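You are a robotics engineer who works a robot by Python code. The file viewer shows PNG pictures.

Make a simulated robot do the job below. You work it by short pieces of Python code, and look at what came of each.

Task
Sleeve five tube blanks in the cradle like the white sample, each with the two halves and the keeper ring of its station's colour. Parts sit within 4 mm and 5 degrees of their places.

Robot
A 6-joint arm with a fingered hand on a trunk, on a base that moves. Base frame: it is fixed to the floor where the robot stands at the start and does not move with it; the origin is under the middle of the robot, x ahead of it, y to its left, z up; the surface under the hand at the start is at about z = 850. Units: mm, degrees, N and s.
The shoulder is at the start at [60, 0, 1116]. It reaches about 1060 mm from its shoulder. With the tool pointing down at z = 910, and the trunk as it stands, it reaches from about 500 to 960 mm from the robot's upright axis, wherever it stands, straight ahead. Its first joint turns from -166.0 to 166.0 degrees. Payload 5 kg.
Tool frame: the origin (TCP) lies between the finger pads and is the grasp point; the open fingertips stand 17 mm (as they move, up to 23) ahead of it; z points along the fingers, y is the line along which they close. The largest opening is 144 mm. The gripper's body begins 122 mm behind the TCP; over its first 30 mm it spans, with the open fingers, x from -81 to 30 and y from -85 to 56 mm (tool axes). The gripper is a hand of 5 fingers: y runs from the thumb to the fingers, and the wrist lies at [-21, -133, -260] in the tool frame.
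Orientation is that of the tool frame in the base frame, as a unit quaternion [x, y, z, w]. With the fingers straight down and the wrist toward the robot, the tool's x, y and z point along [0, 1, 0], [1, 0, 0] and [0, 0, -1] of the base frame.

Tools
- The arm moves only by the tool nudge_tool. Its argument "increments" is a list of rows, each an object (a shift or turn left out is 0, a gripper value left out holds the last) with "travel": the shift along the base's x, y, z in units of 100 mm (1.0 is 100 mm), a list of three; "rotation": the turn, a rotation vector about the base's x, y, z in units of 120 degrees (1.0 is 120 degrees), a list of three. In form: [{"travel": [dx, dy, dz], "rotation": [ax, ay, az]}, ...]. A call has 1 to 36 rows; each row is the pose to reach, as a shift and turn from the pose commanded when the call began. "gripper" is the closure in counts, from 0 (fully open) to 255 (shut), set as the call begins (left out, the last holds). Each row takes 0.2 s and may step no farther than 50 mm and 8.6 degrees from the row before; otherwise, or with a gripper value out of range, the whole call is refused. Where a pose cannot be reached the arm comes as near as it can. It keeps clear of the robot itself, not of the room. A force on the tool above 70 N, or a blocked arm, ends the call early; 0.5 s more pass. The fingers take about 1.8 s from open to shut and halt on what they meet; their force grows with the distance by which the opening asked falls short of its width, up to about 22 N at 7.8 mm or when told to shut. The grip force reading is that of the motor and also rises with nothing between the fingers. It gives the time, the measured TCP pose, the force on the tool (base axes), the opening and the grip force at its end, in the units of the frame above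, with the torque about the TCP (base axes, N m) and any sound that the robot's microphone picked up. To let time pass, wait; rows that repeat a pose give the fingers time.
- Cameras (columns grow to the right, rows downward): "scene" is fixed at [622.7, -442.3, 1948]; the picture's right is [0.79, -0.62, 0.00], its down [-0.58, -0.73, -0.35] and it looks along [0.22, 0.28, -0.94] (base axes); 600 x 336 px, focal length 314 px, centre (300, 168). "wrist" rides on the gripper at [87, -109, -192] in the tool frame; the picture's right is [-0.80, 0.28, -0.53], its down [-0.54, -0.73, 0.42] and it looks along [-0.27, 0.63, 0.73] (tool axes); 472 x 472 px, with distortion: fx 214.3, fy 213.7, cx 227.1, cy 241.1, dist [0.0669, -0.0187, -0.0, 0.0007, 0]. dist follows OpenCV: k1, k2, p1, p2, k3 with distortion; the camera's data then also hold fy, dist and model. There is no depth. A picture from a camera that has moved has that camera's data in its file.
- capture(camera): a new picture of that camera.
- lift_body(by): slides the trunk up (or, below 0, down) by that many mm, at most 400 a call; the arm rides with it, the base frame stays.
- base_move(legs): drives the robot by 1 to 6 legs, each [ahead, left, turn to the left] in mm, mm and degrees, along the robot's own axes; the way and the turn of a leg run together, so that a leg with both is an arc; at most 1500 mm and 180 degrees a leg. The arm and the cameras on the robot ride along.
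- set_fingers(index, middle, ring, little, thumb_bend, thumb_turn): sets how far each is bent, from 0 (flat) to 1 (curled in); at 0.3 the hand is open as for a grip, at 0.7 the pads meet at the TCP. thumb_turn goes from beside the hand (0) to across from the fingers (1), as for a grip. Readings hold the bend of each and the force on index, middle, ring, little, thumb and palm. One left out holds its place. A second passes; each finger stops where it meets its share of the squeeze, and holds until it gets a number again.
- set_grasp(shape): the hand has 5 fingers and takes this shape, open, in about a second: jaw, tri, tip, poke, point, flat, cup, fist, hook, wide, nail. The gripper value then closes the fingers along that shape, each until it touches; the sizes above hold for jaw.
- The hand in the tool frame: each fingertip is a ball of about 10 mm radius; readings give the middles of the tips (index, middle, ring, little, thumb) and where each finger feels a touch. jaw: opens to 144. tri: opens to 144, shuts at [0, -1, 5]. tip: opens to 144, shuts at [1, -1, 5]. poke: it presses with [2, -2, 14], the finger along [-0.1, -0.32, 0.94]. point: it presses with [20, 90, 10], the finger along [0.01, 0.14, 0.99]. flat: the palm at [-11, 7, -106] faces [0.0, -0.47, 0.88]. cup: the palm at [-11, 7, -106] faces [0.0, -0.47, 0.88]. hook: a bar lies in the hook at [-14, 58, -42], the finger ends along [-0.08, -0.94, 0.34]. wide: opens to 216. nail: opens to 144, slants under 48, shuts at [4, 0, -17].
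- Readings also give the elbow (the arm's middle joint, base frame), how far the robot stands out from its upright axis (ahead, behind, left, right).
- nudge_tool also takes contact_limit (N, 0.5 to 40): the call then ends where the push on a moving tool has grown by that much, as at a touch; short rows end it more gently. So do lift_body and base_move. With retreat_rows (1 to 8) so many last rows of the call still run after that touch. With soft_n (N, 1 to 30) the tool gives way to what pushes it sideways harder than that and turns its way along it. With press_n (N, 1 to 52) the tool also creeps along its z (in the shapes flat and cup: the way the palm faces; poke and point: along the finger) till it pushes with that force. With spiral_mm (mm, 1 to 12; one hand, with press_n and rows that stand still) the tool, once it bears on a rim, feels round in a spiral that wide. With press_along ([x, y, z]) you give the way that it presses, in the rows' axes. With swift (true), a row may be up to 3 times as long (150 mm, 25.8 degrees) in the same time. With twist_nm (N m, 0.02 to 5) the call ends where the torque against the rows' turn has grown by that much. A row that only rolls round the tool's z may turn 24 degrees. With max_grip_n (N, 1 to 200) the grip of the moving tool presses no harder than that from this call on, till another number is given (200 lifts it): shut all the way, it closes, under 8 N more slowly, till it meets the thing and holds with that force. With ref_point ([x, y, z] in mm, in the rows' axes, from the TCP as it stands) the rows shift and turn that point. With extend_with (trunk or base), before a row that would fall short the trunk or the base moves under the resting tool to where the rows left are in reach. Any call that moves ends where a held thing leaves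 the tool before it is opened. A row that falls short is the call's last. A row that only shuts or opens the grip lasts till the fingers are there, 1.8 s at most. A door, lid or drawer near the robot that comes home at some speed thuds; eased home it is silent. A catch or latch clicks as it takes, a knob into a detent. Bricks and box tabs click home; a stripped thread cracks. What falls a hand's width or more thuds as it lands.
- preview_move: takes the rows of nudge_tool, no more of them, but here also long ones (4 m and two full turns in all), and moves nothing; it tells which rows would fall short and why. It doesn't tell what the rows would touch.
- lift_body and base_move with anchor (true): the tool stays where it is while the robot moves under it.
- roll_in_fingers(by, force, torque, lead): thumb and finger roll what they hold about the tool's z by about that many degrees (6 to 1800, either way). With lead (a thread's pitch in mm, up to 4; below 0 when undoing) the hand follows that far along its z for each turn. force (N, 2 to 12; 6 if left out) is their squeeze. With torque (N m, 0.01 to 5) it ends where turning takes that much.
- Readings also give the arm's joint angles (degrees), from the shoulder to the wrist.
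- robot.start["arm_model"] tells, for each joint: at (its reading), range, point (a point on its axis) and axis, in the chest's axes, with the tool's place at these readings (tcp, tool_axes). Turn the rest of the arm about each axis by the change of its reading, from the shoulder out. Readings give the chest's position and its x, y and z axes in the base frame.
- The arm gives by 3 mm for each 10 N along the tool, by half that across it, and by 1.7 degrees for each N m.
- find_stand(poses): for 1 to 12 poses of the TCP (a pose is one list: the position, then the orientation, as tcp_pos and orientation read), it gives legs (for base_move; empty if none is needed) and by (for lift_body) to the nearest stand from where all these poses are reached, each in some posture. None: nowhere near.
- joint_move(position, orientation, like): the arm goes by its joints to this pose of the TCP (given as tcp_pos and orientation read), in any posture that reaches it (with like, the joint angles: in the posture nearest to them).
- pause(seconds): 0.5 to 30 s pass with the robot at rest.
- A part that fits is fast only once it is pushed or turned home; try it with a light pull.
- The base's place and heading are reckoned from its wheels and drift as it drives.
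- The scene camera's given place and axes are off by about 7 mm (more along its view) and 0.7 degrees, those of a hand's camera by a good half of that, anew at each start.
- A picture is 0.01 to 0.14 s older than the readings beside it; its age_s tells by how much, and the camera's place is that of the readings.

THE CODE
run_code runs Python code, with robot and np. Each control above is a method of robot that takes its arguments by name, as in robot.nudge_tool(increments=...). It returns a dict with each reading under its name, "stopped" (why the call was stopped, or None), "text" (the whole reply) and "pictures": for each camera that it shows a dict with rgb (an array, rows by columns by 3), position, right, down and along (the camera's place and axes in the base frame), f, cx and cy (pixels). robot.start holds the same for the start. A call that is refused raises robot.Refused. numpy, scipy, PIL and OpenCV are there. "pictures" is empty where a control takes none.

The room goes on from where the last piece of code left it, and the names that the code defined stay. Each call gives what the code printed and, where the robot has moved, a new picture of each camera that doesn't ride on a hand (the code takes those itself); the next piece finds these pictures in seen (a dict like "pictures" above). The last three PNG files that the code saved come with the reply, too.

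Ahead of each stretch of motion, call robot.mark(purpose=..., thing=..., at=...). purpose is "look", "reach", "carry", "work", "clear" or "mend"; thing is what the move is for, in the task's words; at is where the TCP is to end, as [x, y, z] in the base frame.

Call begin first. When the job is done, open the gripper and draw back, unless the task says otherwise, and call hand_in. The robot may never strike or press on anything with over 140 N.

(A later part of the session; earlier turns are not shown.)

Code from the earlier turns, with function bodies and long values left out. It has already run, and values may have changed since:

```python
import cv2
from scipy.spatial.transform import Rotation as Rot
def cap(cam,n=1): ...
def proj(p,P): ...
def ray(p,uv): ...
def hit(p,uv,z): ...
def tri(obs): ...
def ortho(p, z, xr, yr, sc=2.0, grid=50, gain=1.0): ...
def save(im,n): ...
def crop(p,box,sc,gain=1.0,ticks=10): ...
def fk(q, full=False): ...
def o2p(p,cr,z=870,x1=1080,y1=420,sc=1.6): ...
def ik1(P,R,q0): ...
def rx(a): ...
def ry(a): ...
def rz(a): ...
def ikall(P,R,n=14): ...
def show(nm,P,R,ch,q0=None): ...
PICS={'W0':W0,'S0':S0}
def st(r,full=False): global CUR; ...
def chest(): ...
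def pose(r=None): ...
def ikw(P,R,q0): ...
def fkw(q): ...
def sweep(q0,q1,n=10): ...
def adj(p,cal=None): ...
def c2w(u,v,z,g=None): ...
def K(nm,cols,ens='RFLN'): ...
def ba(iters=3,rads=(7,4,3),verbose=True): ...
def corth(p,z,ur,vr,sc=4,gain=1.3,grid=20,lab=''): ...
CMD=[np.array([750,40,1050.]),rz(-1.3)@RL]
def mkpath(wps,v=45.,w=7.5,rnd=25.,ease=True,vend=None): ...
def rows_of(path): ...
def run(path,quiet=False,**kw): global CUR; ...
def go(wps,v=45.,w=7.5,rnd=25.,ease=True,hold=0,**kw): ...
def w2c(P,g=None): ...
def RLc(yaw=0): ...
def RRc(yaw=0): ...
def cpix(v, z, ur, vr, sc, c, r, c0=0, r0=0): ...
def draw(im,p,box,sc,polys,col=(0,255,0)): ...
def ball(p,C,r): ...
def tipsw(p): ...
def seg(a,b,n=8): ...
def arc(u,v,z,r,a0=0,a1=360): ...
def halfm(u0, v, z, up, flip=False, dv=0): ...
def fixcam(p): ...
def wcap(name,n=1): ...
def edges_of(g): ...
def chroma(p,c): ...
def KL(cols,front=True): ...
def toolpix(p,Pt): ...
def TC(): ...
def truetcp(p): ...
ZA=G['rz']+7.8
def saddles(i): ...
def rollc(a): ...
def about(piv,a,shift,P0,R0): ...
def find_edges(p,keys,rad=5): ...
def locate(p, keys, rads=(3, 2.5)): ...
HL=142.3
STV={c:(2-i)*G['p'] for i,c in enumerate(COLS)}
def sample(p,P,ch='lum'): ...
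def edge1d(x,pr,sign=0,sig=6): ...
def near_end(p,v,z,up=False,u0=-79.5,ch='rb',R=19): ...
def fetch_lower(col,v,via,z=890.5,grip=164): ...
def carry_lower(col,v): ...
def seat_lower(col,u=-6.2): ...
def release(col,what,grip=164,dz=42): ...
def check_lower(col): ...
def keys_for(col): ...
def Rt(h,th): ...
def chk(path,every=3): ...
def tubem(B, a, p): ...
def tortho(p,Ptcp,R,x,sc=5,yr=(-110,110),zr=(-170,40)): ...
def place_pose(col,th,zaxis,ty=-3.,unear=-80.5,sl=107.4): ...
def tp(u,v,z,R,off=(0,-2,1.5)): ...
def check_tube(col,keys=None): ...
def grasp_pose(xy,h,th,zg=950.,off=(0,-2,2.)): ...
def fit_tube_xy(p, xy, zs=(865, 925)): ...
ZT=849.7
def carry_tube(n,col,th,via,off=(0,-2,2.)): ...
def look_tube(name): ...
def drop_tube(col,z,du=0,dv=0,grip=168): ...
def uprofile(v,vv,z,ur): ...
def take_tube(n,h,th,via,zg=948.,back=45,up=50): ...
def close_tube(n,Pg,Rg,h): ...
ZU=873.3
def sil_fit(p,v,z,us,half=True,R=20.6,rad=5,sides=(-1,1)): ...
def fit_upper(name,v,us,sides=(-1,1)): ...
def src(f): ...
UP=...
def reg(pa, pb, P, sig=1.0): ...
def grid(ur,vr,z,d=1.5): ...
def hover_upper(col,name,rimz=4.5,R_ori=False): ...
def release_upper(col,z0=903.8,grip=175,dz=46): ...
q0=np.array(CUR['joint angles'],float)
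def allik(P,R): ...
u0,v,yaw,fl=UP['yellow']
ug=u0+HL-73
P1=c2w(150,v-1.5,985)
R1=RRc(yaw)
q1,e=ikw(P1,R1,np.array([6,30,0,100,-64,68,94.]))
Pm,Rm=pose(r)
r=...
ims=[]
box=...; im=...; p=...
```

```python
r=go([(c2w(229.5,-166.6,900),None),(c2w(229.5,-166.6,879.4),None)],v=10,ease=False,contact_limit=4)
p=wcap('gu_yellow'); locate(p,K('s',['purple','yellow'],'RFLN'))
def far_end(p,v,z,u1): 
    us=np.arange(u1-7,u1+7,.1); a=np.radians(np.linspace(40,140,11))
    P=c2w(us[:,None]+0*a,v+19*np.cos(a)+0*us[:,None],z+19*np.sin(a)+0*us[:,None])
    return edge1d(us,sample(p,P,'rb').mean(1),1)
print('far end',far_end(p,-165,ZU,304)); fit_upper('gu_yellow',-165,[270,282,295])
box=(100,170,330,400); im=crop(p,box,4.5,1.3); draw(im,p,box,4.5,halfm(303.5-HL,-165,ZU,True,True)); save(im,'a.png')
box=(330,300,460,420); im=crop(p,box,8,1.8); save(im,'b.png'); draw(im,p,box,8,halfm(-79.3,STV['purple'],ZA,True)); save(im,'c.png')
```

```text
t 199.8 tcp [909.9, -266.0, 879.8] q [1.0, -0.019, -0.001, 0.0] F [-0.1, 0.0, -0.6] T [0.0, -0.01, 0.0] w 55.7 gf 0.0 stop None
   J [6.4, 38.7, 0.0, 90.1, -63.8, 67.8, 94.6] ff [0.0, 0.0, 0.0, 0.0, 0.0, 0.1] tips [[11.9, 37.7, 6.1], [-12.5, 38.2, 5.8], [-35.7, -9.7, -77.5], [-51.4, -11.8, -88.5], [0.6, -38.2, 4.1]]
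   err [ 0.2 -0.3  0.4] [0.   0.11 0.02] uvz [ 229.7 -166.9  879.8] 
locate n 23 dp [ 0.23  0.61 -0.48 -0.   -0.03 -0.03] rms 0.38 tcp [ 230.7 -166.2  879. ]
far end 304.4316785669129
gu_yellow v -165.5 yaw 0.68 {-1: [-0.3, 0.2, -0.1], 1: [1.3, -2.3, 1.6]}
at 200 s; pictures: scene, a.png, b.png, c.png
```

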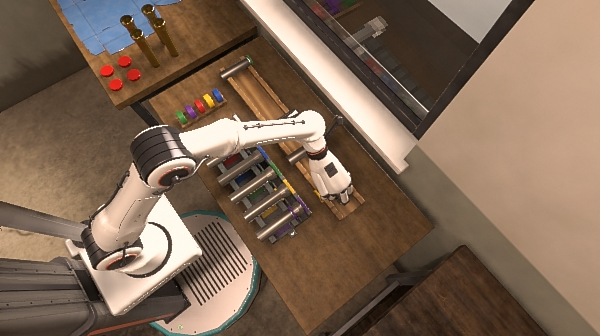

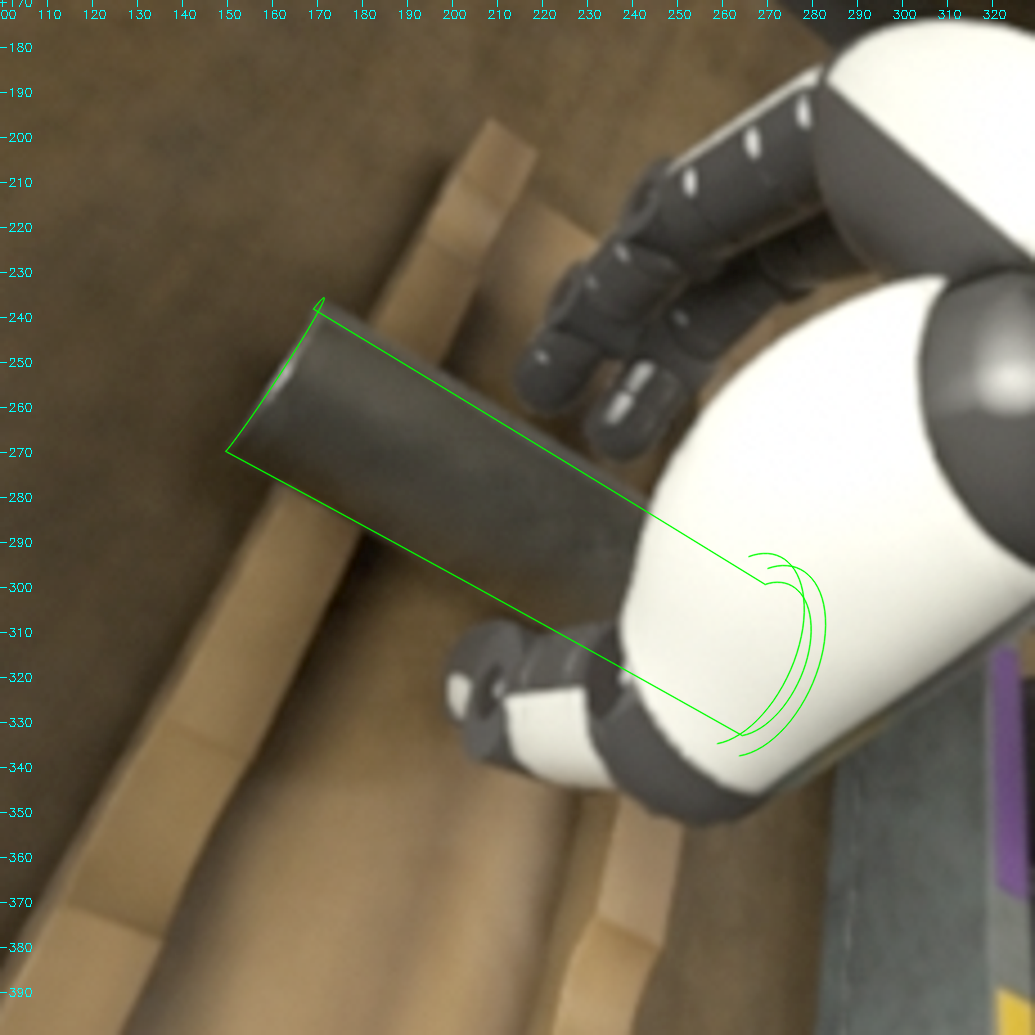

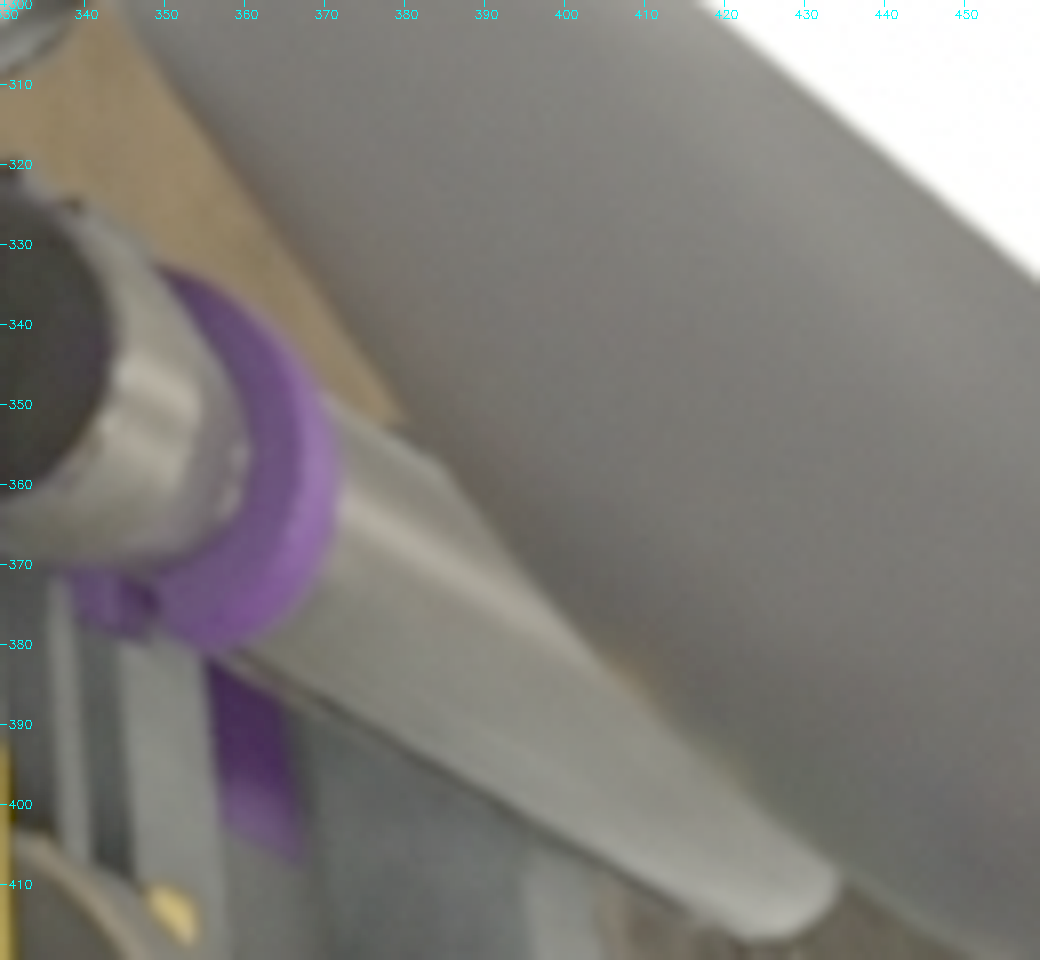

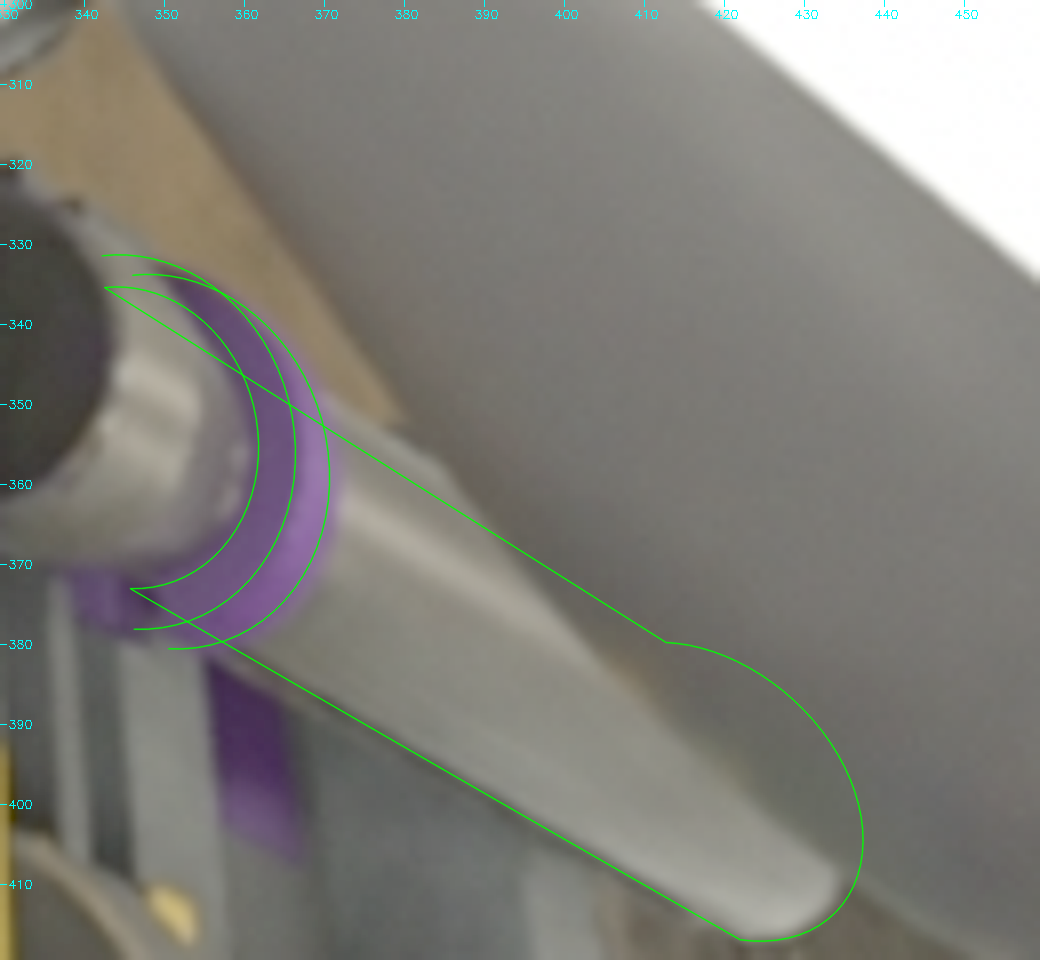

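```python
def uorth(p,u,v0,sc=9,h=34,gain=1.6,lab='',zc=None):
    zc=zc or ZA
    vs=v0+h-np.arange(int(2*h*sc))/sc; zs=zc+h-np.arange(int(2*h*sc))/sc
    Z,V=np.meshgrid(zs,vs,indexing='ij'); P=c2w(np.full_like(V,u),V,Z); uv=proj(adj(p),P).astype(np.float32)
    im=cv2.remap(p['rgb'],uv[...,0],uv[...,1],cv2.INTER_CUBIC); im=np.clip(255*(im/255.)**(1/gain),0,255).astype(np.uint8).copy()
    c=int(h*sc)
    for r in (20.6,25.5): 
        for a in range(0,360,15): cv2.circle(im,(int(c+r*sc*np.cos(np.radians(a))),int(c+r*sc*np.sin(np.radians(a)))),1,(0,255,0),-1)
    for dz in (-4,-2,0,2,4):
        for x0 in (0,2*c-50): cv2.line(im,(x0,c-dz*sc),(x0+(50 if dz==0 else 30),c-dz*sc),(0,255,255),1)
    cv2.putText(im,lab,(10,20),0,.6,(255,255,0),1); return im
A=[uorth(PICS['W3'],63,240.1,8,lab='sample W3'),uorth(PICS['pu_yellow'],63,STV['purple'],8,lab='purple hi'),uorth(PICS['gu_yellow'],63,STV['purple'],8,lab='purple lo')]
B=[uorth(PICS['W3'],63,160.1,8,lab='red W3'),uorth(PICS['pu_yellow'],63,STV['yellow'],8,lab='yellow hi'),uorth(PICS['gu_yellow'],63,STV['yellow'],8,lab='yellow lo')]
save(np.vstack([np.hstack(A),np.hstack(B)]),'a.png')
```

```text
at 200 s; pictures: a.png
```

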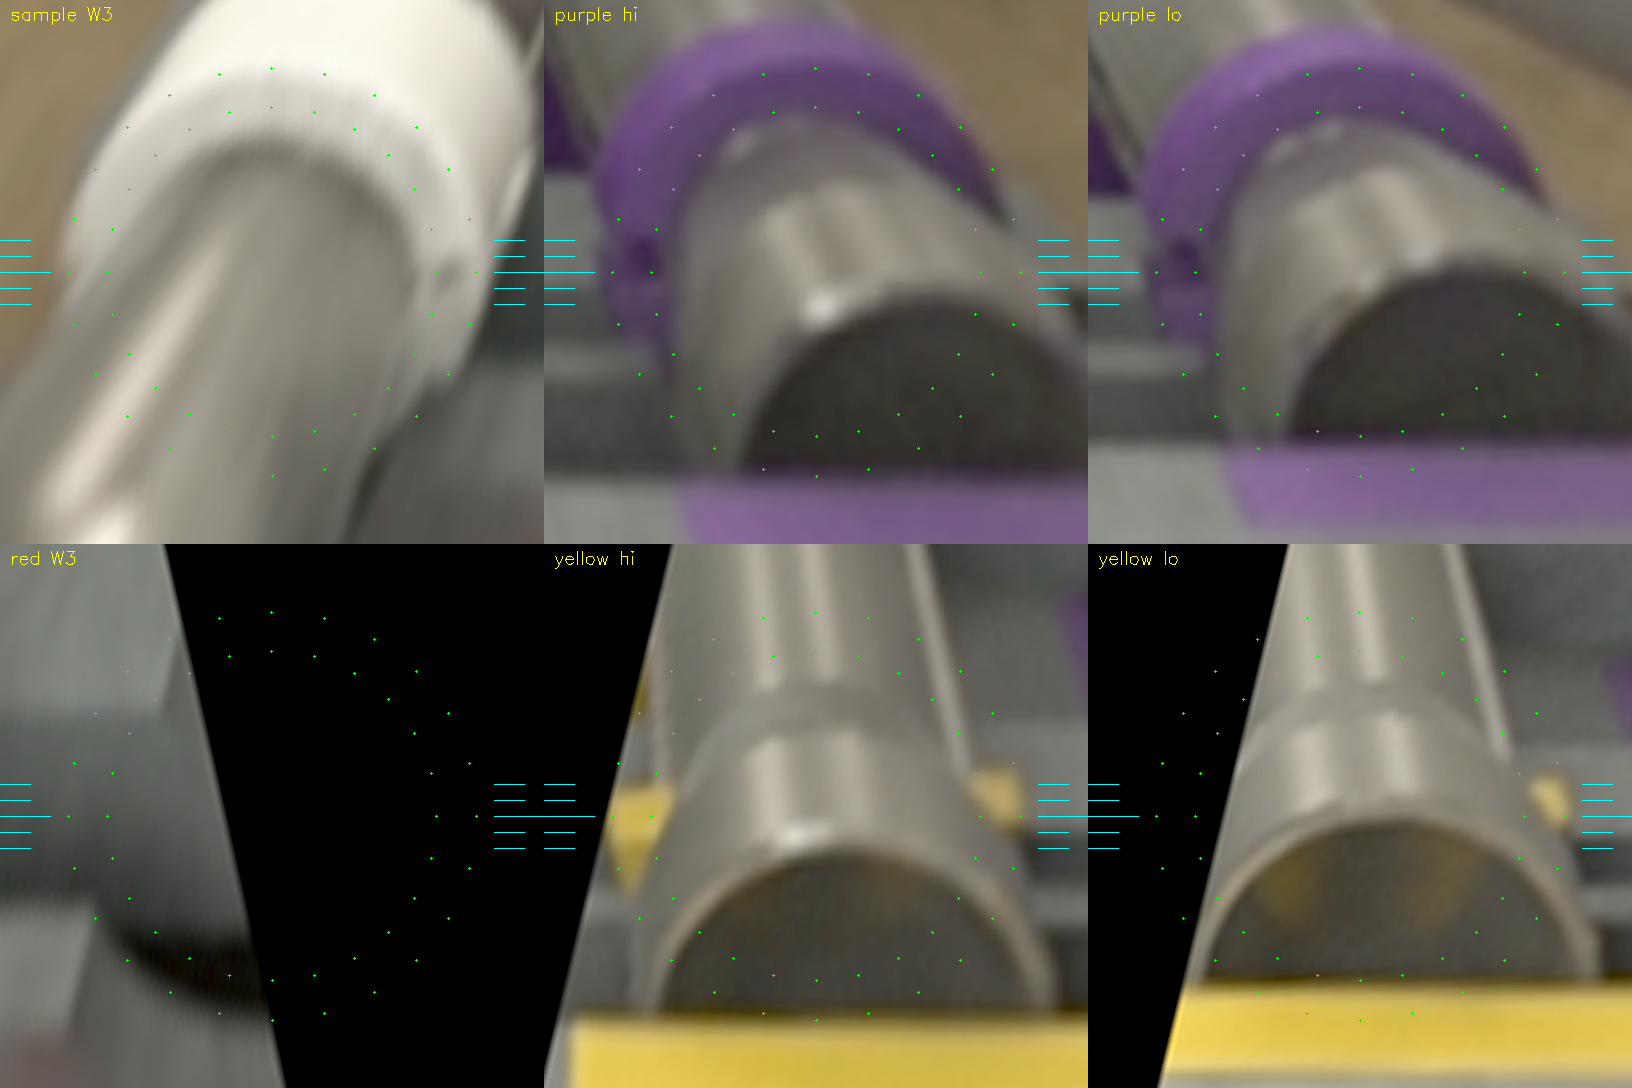

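```python
r=run([tuple(CMD)]*2,gripper=255,max_grip_n=10); print(r.get('touch'))
p=wcap('ku_yellow'); p['dp']=PICS['gu_yellow']['dp']
print('far end',far_end(p,-165,ZU,304)); fit_upper('ku_yellow',-165,[270,282,295])
box=(100,170,330,400); im=crop(p,box,4.5,1.3); draw(im,p,box,4.5,halfm(304.4-HL,-165,ZU,True,True)); save(im,'a.png')
vs=STV['yellow']+1.5
def turn_path(P_lift,P_end,h0,h1,zc,mid=None,n=6,v=40):
    wps=[(P_lift,None)]
    for s in np.linspace(0,1,n+1)[1:]:
        P=P_lift*(1-s)+P_end*s; P[2]=zc
        if mid is not None: P=P+np.array(mid)*4*s*(1-s)
        wps.append((P,RLc(h0+(h1-h0)*s)))
    return wps
for h0 in (180-.7,-180-.7):
    wps=turn_path(c2w(229.5,-166.6,935),c2w(-7,vs,955),h0,0,960)+[(c2w(-7,vs,927),None)]
    print(h0); chk(mkpath(wps,40,8))
```

```text
t 201.3 tcp [909.9, -265.7, 879.8] q [1.0, -0.019, -0.001, 0.0] F [-0.6, 0.7, -0.8] T [0.03, 0.01, -0.02] w 37.7 gf 10.0 stop None
   J [6.4, 38.7, 0.0, 90.1, -63.8, 67.8, 94.6] ff [3.5, 1.9, 0.0, 0.1, 6.2, 0.1] tips [[11.5, 24.9, 6.5], [-13.4, 26.2, 5.7], [-36.1, -10.2, -81.2], [-50.4, -10.8, -90.2], [0.1, -32.4, 4.3]]
   err [ 0.2 -0.   0.4] [0.   0.11 0.02] uvz [ 229.7 -166.6  879.8] 
[[12.2, 17.3, 6.0], [-12.9, 17.8, 5.5], None, None, [-0.9, -24.5, 6.1]]
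far end 304.25986442496765
ku_yellow v -163.1 yaw -2.59 {-1: [1.0, 1.5, 1.1], 1: [-0.8, -1.0, -3.2]}
179.3
0 [ 910. -266.  897.] [  6.  37.  90. -64.  69.  93.] cam [1001. -160. 1089.] wr [ 894. -132. 1157.]
3 [ 891. -258.  947.] [  6.  36.  85. -63.  86.  93.] cam [1005. -179. 1139.] wr [ 909. -125. 1207.]
6 [ 860. -246.  960.] [  6.  38.  79. -63. 105.  99.] cam [ 997. -218. 1152.] wr [ 930. -130. 1220.]
9 [ 830. -234.  960.] [  8.  40.  75. -60. 118. 109.] cam [ 966. -262. 1152.] wr [ 939. -155. 1220.]
12 [ 799. -221.  960.] [ 11.  40.  76. -53. 125. 123.] cam [ 913. -302. 1152.] wr [ 931. -193. 1220.]
15 [ 769. -209.  960.] [ 16.  37.  81. -40. 123. 141.] cam [ 842. -328. 1152.] wr [ 901. -235. 1220.]
18 [ 738. -197.  960.] [ 21.  31.  90. -24. 114. 162.] cam [ 758. -335. 1152.] wr [ 850. -273. 1220.]
21 [ 708. -185.  960.] [ 29.  25. 100. -10. 107. 172.] cam [ 671. -319. 1152.] wr [ 780. -298. 1220.]
24 [ 678. -172.  959.] [ 41.  17. 117.   7.  97. 172.] cam [ 591. -282. 1151.] wr [ 699. -305. 1219.]
26 [ 676. -171.  927.] [ 41.  19. 121.  13.  89. 172.] cam [ 586. -278. 1119.] wr [ 693. -305. 1187.]
rows 27 min margin 0.0 max err 87.71 max step 7.1
-180.7
0 [ 910. -266.  897.] [  6.  37.  90. -64.  69.  93.] cam [1001. -160. 1089.] wr [ 894. -132. 1157.]
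3 [ 891. -258.  947.] [  7.  26. 100. -63.  59.  85.] cam [ 952. -133. 1139.] wr [ 841. -133. 1207.]
6 [ 860. -246.  960.] [ 10.  15. 114. -60.  38.  73.] cam [ 867. -106. 1152.] wr [ 765. -151. 1220.]
9 [ 830. -234.  960.] [ 16.   8. 124. -40.  18.  41.] cam [ 780. -103. 1152.] wr [ 705. -184. 1220.]
12 [ 799. -221.  960.] [ 24.   4. 128.  35.  18. -56.] cam [ 702. -122. 1152.] wr [ 665. -226. 1220.]
15 [ 769. -209.  960.] [ 30.   5. 127.  45.  38. -99.] cam [ 640. -156. 1152.] wr [ 647. -267. 1220.]
18 [ 738. -197.  960.] [  34.    8.  124.   35.   57. -123.] cam [ 599. -200. 1152.] wr [ 650. -298. 1220.]
21 [ 708. -185.  960.] [  34.   11.  120.   22.   74. -142.] cam [ 581. -243. 1152.] wr [ 667. -313. 1220.]
24 [ 678. -172.  959.] [  32.   13.  117.    8.   87. -160.] cam [ 585. -277. 1151.] wr [ 692. -306. 1219.]
26 [ 676. -171.  927.] [  31.   16.  118.   10.   83. -162.] cam [ 586. -278. 1119.] wr [ 693. -305. 1187.]
rows 27 min margin 9.8 max err 0.0 max step 38.9
at 201 s; pictures: scene, a.png
```

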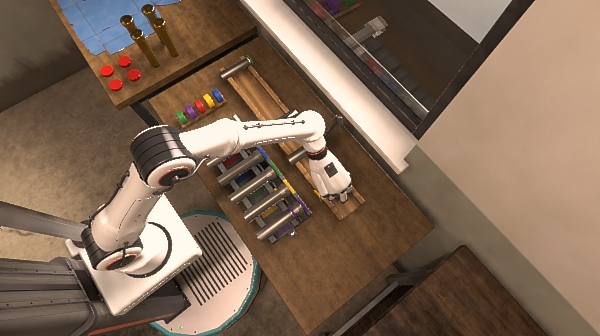

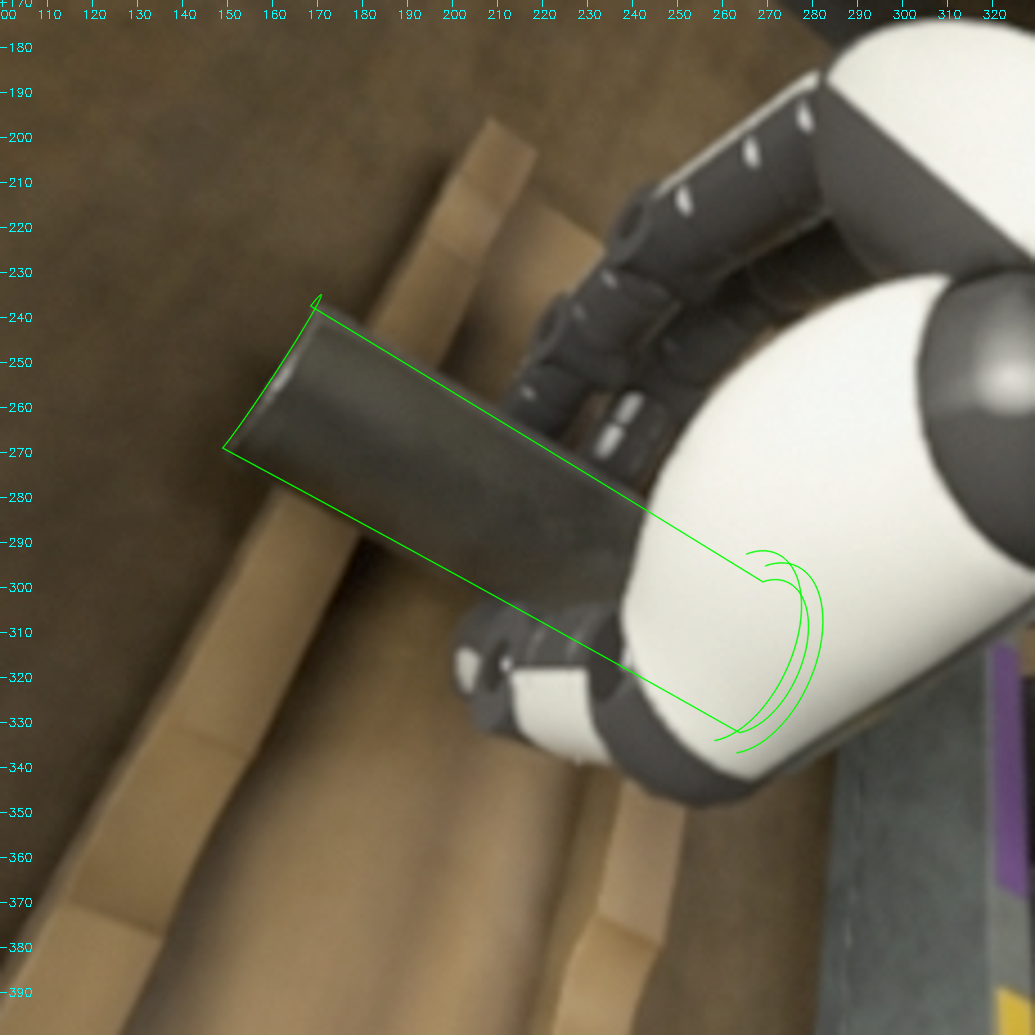

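```python
def turn_path(P_lift,P_end,h0,h1,zc,tilt=24,n=12,mid=(0,0,0)):
    wps=[(P_lift,None)]
    for s in np.linspace(0,1,n+1)[1:]:
        P=P_lift*(1-s)+P_end*s; P[2]=zc; P=P+np.array(mid)*4*s*(1-s)
        az=np.degrees(np.arctan2(P[1]+67,P[0]-302))
        wps.append((P,rz(az)@ry(tilt*np.sin(np.pi*s)**2)@rz(-az)@RLc(h0+(h1-h0)*s)))
    return wps
vs=STV['yellow']+3.3
wps=turn_path(c2w(229.5,-166.6,935),c2w(-6.3,vs,955),-180.7,0,958,tilt=24,mid=(0,0,15))+[(c2w(-6.3,vs,927),None)]
path=mkpath(wps,40,8.2); chk(path,2)
ends=np.array([[73,-3,6],[-70,-3,6],[73,18,6],[-70,22,6],[73,-24,6],[-70,-29,6],[0,50,0],[0,-45,10]])
print([round(float((P+ends@R.T)[:,2].min())) for P,R in path])
```

```text
0 [ 910. -266.  897.] [  6.  37.  90. -64.  69.  93.] cam [1001. -160. 1089.] wr [ 894. -132. 1157.]
2 [ 900. -262.  948.] [  7.  30.  94. -63.  68.  85.] cam [ 980. -147. 1140.] wr [ 871. -133. 1209.]
4 [ 880. -253.  965.] [  8.  23. 101. -58.  57.  72.] cam [ 935. -125. 1156.] wr [ 830. -143. 1231.]
6 [ 860. -245.  968.] [ 11.  19. 105. -48.  50.  52.] cam [ 896. -116. 1164.] wr [ 806. -164. 1244.]
8 [ 841. -237.  970.] [ 15.  17. 105. -33.  47.  24.] cam [ 861. -118. 1175.] wr [ 793. -193. 1256.]
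10 [ 821. -229.  972.] [ 18.  17. 105. -18.  49.  -5.] cam [ 825. -128. 1187.] wr [ 785. -226. 1263.]
12 [ 800. -221.  973.] [ 22.  17. 105.  -5.  54. -33.] cam [ 786. -146. 1198.] wr [ 774. -258. 1262.]
14 [ 779. -212.  973.] [ 26.  17. 106.   6.  59. -60.] cam [ 740. -167. 1202.] wr [ 756. -285. 1255.]
16 [ 759. -204.  972.] [ 29.  16. 109.  14.  64. -85.] cam [ 691. -190. 1199.] wr [ 733. -303. 1246.]
18 [ 739. -196.  970.] [  31.   14.  112.   18.   69. -107.] cam [ 646. -212. 1187.] wr [ 710. -314. 1236.]
20 [ 720. -188.  967.] [  33.   13.  115.   19.   74. -128.] cam [ 611. -233. 1173.] wr [ 693. -317. 1228.]
22 [ 700. -179.  963.] [  33.   13.  117.   16.   80. -145.] cam [ 589. -255. 1159.] wr [ 686. -314. 1223.]
24 [ 679. -171.  958.] [  31.   13.  117.    9.   86. -160.] cam [ 586. -274. 1151.] wr [ 693. -305. 1218.]
26 [ 676. -170.  927.] [  31.   16.  118.   10.   83. -162.] cam [ 586. -276. 1119.] wr [ 694. -303. 1187.]
rows 27 min margin 9.9 max err 0.0 max step 14.9
[887, 918, 939, 951, 954, 954, 953, 953, 953, 955, 955, 953, 953, 950, 948, 946, 946, 946, 948, 949, 952, 953, 954, 951, 948, 929, 917]
at 201 s; pictures: none, as the robot has not moved
```

```python
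def hover_upper(col,name,rimz=6.0,yoff=-3.0,R_ori=False):
    p=wcap(name); locate(p,keys_for(col)+(K('p',['purple'],'RF')+KL(['purple']) if col=='purple' else []))
    T,R=truetcp(p); t=w2c(T); z=t[2]-rimz-1; vv=t[1]+yoff
    ne=near_end(p,vv,z,True,u0=t[0]-73)
    o=sil_fit(p,vv,z,[t[0]-62,t[0]-50,t[0]-38,t[0]-26])
    print('near end',round(ne,1),'cmd',w2c(CMD[0]).round(1),'sil',{s:o[s].round(1).tolist() for s in o})
    box=(110,200,290,400); im=crop(p,box,5.5,1.4)
    draw(im,p,box,5.5,halfm(t[0]-73,vv,z,True)); draw(im,p,box,5.5,halfm(-79.3,STV[col],ZA,False),(255,255,0)); save(im,'a.png')
    return p
robot.mark(purpose='carry',thing='yellow upper half',at=c2w(-6.3,vs,904).round().tolist())
r=run(path+[path[-1]]); print(r.get('touch'))
p=hover_upper('yellow','hu_yellow')
```

```text
t 207.1 tcp [677.2, -170.3, 927.5] q [0.016, 1.0, 0.001, -0.001] F [1.0, 0.4, -1.8] T [-0.03, 0.0, -0.01] w 35.0 gf 10.4 stop None
   J [31.2, 16.3, 0.0, 117.7, 10.2, 83.0, -161.9] ff [5.0, 2.7, 0.0, 0.0, 7.8, 0.0] tips [[11.5, 24.9, 6.5], [-12.0, 26.1, 4.7], [-35.6, -6.6, -93.5], [-52.4, -8.4, -99.7], [0.1, -32.4, 4.3]]
   err [ 0.9 -0.6  0.5] [ 0.12  0.11 -0.34] uvz [ -5.4 -77.3 927.5] 
[[12.0, 16.6, 6.3], [-12.7, 18.2, 6.5], None, None, [-0.1, -24.2, 5.2]]
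locate n 29 dp [ 0.35  0.31 -0.35  0.01  0.    0.01] rms 0.99 tcp [ -5.1 -76.9 926.7]
near end -79.0 cmd [ -6.3 -76.7 927. ] sil {-1: [3.9, -1.1, -4.7, -4.4], 1: [0.7, -5.0, -4.0, -4.7]}
at 207 s; pictures: scene, a.png
```

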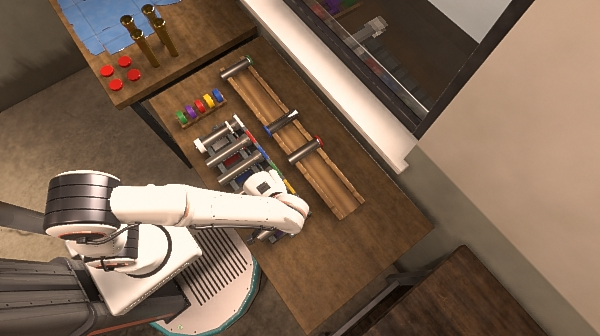

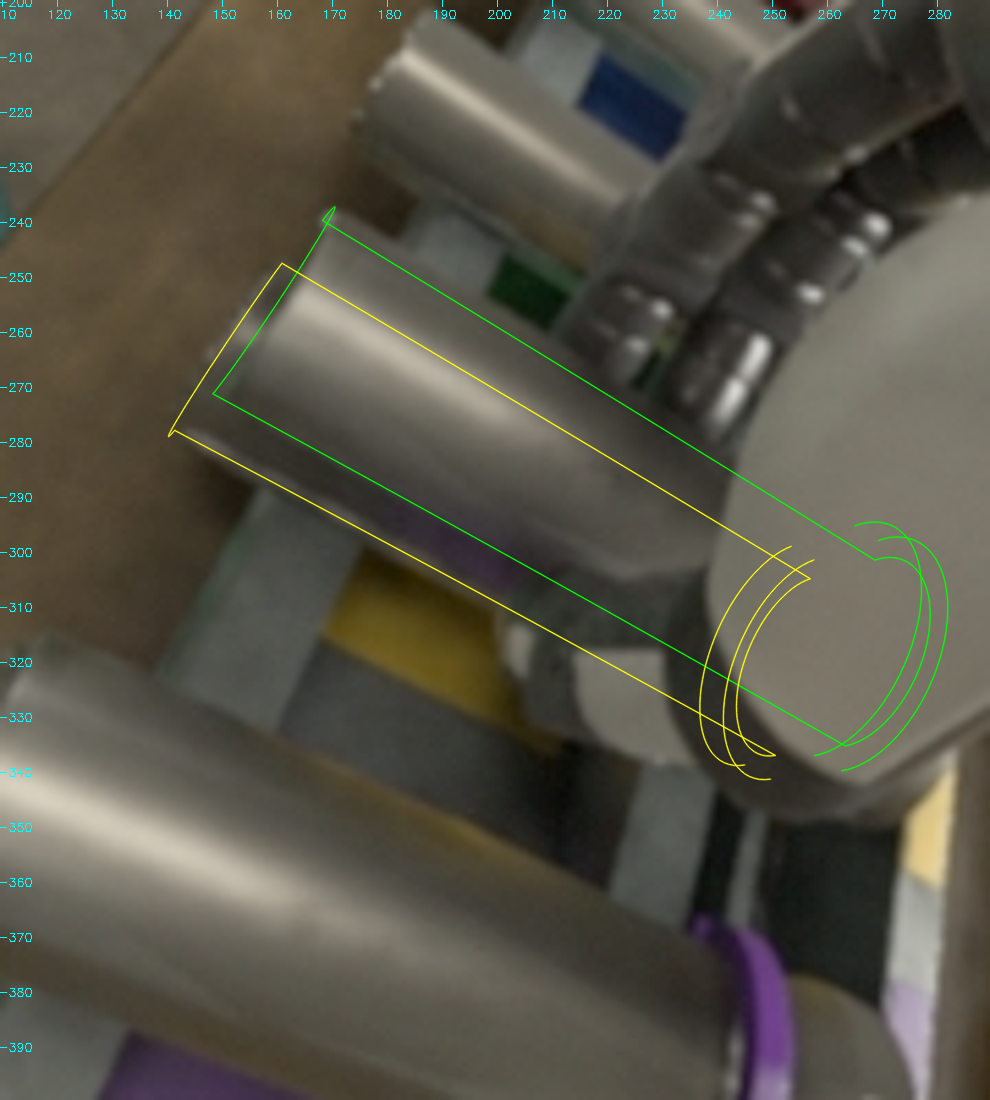

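```python
def seat_upper(col,u,vs,zmax=907,R=None):
    R=CMD[1].copy() if R is None else R
    r=go([(c2w(u,vs,915),R),(c2w(u,vs,899),R)],v=6,ease=False,contact_limit=3.5); print(r.get('touch'))
    CMD[1]=R
    p=wcap('su_'+col); locate(p,keys_for(col))
    return r
def check_upper(col):
    p=wcap('cu_'+col); locate(p,keys_for(col))
    box=(110,220,290,400); im=crop(p,box,6,1.4); draw(im,p,box,6,halfm(-79.3,STV[col],ZA,True)); save(im,'a.png')
r=seat_upper('yellow',-7.3,vs)
z=r['tcp_pos'][2]
if r['stopped'] and z<907.2:
    r=release_upper('yellow',z0=z,grip=176); check_upper('yellow')
else:
    p=PICS['su_yellow']; box=(110,200,290,400); im=crop(p,box,5.5,1.4); draw(im,p,box,5.5,halfm(-79.3,STV['yellow'],ZA,True)); save(im,'a.png')
```

```text
t 208.8 tcp [676.9, -169.6, 905.1] q [0.016, 1.0, 0.001, 0.0] F [0.4, -0.9, -0.4] T [0.04, -0.01, -0.04] w 35.1 gf 10.4 stop stopped in row 5: the force on the tool changed by as much as was asked; the commanded pose now lies on the row's line, as far along as the tool got
   J [31.2, 18.4, 0.0, 118.5, 12.0, 79.8, -162.6] ff [5.2, 2.8, 0.0, 0.1, 9.0, 0.0] tips [[11.5, 24.9, 6.5], [-11.8, 25.2, 4.3], [-35.6, -6.6, -93.5], [-52.4, -8.4, -99.7], [0.1, -32.4, 4.3]]
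   TEXT: time_s: 208.8 | stopped in row 5: the force on the tool changed by as much as was asked; the commanded pose now lies on the row's line, as far along as the tool got
   err [1.6 0.1 6.1] [ 0.11 -0.   -0.34] uvz [ -5.7 -76.6 905.1] 
[[12.5, 16.3, 7.3], [-12.0, 16.9, 6.5], None, None, [0.2, -24.2, 6.8]]
locate n 23 dp [ 0.45  0.17  0.14  0.   -0.02  0.01] rms 0.58 tcp [ -6.  -76.8 905. ]
t 211.2 tcp [675.4, -169.1, 952.6] q [0.015, 1.0, -0.001, 0.001] F [-0.9, -0.3, -1.0] T [0.0, -0.02, 0.0] w 44.3 gf 0.1 stop None
   J [31.2, 13.4, 0.0, 117.3, 8.3, 86.3, -161.3] ff [0.0, 0.0, 0.0, 0.1, 0.0, 0.0] tips [[13.6, 31.7, 5.8], [-12.1, 32.1, 5.3], [-34.8, -10.3, -77.7], [-52.5, -12.3, -88.2], [0.6, -34.4, 3.5]]
   err [-1.5  0.5  1.5] [-0.12 -0.11 -0.22] uvz [ -7.2 -76.2 952.6] 
locate n 39 dp [ 0.31  0.42 -0.02  0.02 -0.01  0.  ] rms 0.76 tcp [ -6.8 -76.1 952.3]
at 211 s; pictures: scene, a.png
```

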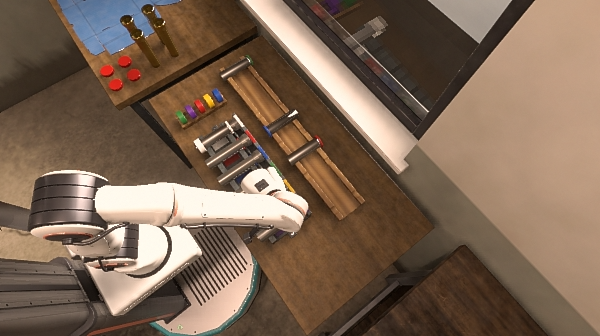

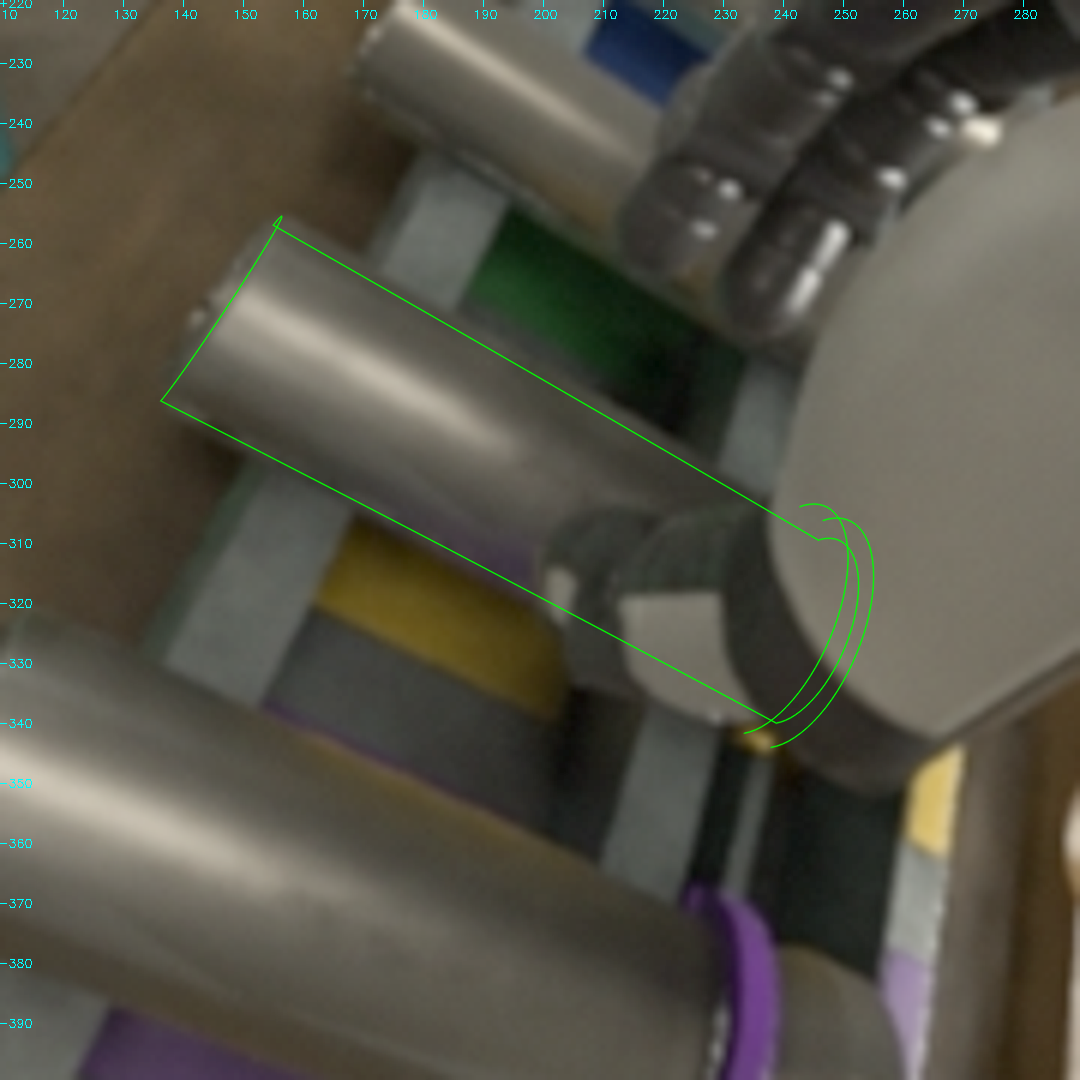

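```python
s=cap('scene'); PICS['S3']=s
a=crop(s,(100,10,280,130),6,1.3)
b=crop(PICS['ct_red'],(150,70,300,190),6,1.3)
save(a,'a.png'); save(b,'b.png')
save(crop(PICS['ku_purple3'],(20,0,300,210),4,1.3),'c.png')
```

```text
at 212 s; pictures: a.png, b.png, c.png
```

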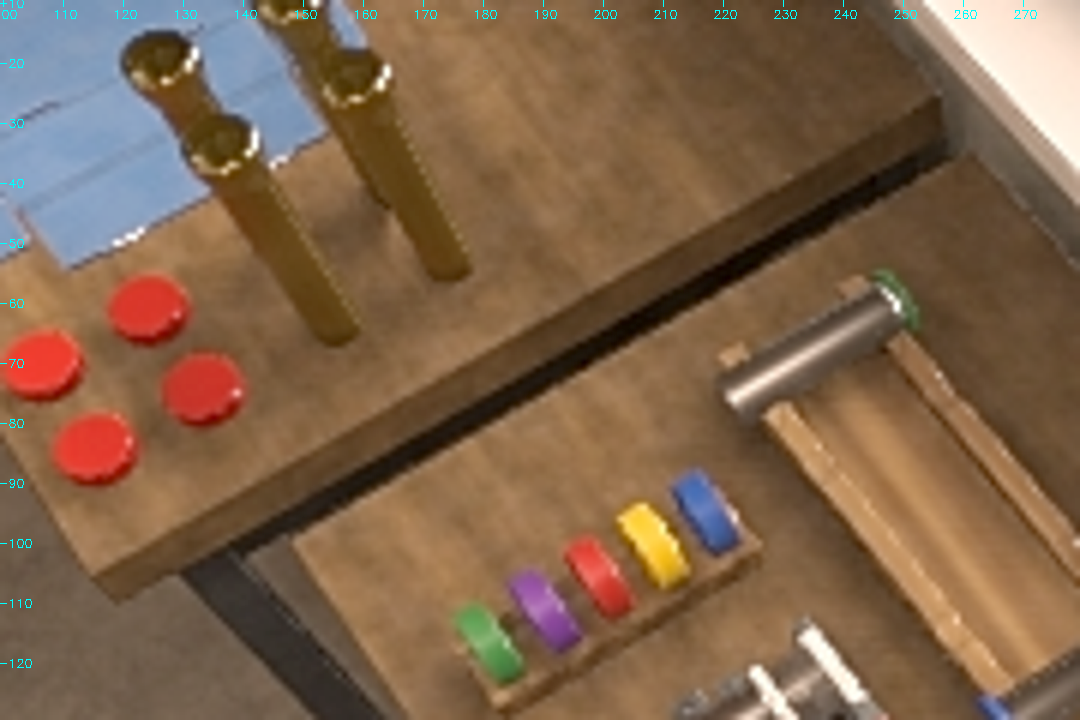

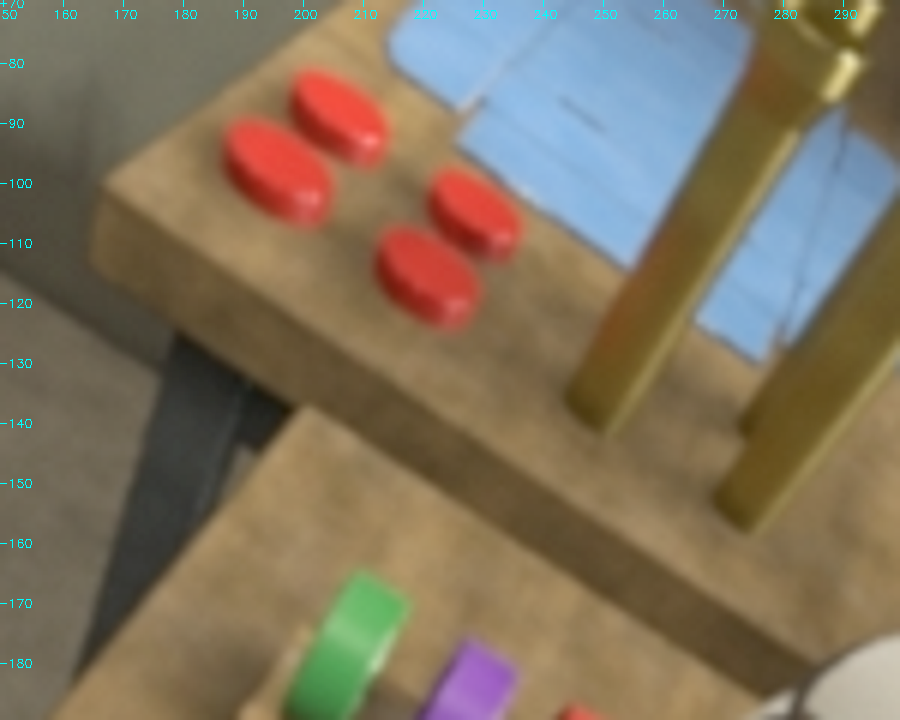

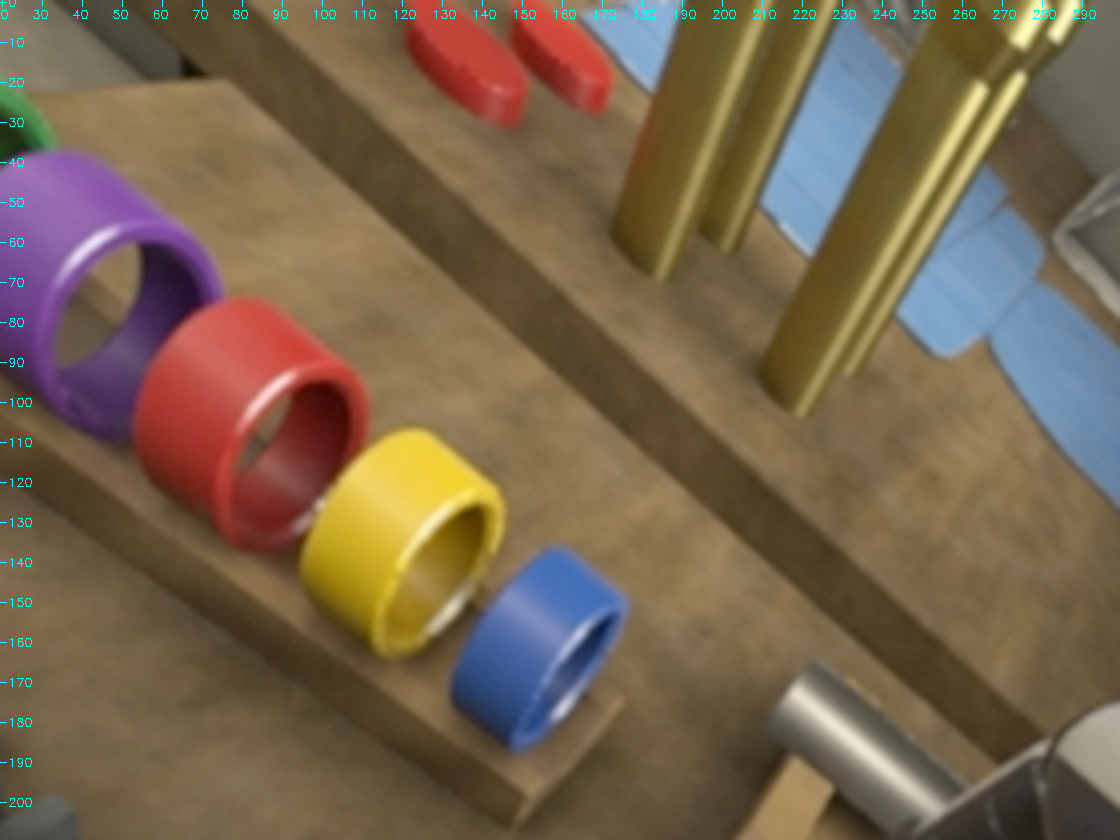

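```python
print(w2c(hit(adj(s),(230,53),ZT)).round())
def reach_upper(col,via,grip=158):
    u0,v,yaw,fl=UP[col]; ug=u0+73 if not fl else u0+HL-73
    R=RLc(yaw)
    wps=via+[(c2w(ug-2,v+2,945),R),(c2w(ug,v+2,910),R)]
    path=mkpath(wps,42); chk(path+[(c2w(ug,v+2,879),R)],6)
    robot.mark(purpose='reach',thing=col+' upper half',at=c2w(ug,v+2,879).round().tolist())
    r=run(path,gripper=grip)
    p=wcap('pu_'+col)
    print('near end',near_end(p,v,ZU,True,u0=u0)); fit_upper('pu_'+col,v,[172,185,200])
    box=(100,170,330,400); im=crop(p,box,4.5,1.3); draw(im,p,box,4.5,halfm(u0,v,ZU,True,fl)); save(im,'a.png')
    return r
r=reach_upper('green',[(c2w(30,10,968),None),(c2w(205,410,965),RLc())])
```

```text
[261. 567. 850.]
0 [ 684. -153.  954.] [  29.   14.  117.   10.   85. -159.] cam [ 594. -260. 1146.] wr [ 702. -286. 1214.]
6 [784.  64. 967.] [   0.   19.  108.   24.   72. -133.] cam [ 694.  -43. 1159.] wr [ 802.  -70. 1227.]
12 [889. 287. 965.] [ -20.   40.   75.   23.   68. -108.] cam [ 799.  180. 1157.] wr [ 906.  153. 1225.]
17 [928. 365. 879.] [ -25.   58.   56.   23.   65. -102.] cam [ 838.  258. 1071.] wr [ 945.  232. 1139.]
rows 18 min margin 12.7 max err 0.0 max step 9.4
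t 216.8 tcp [927.4, 366.3, 911.1] q [0.015, 1.0, -0.001, 0.0] F [-0.4, -0.4, 0.1] T [0.0, 0.03, 0.01] w 53.7 gf 0.1 stop None
   J [-24.6, 55.0, 0.0, 56.5, 21.7, 66.8, -100.7] ff [0.1, 0.1, 0.1, 0.0, 0.0, 0.0] tips [[12.9, 37.0, 5.5], [-12.0, 36.5, 5.2], [-34.8, -10.3, -77.7], [-52.5, -12.3, -88.2], [0.2, -38.8, 3.2]]
   err [-0.3  1.1  1.1] [-0.11  0.   -0.22] uvz [230.7 465.6 911.1] 
near end 158.27855215329078
pu_green v 466.3 yaw 1.22 {-1: [2.7, 1.8, 3.6], 1: [2.6, 2.9, 2.9]}
at 217 s; pictures: scene, a.png
```

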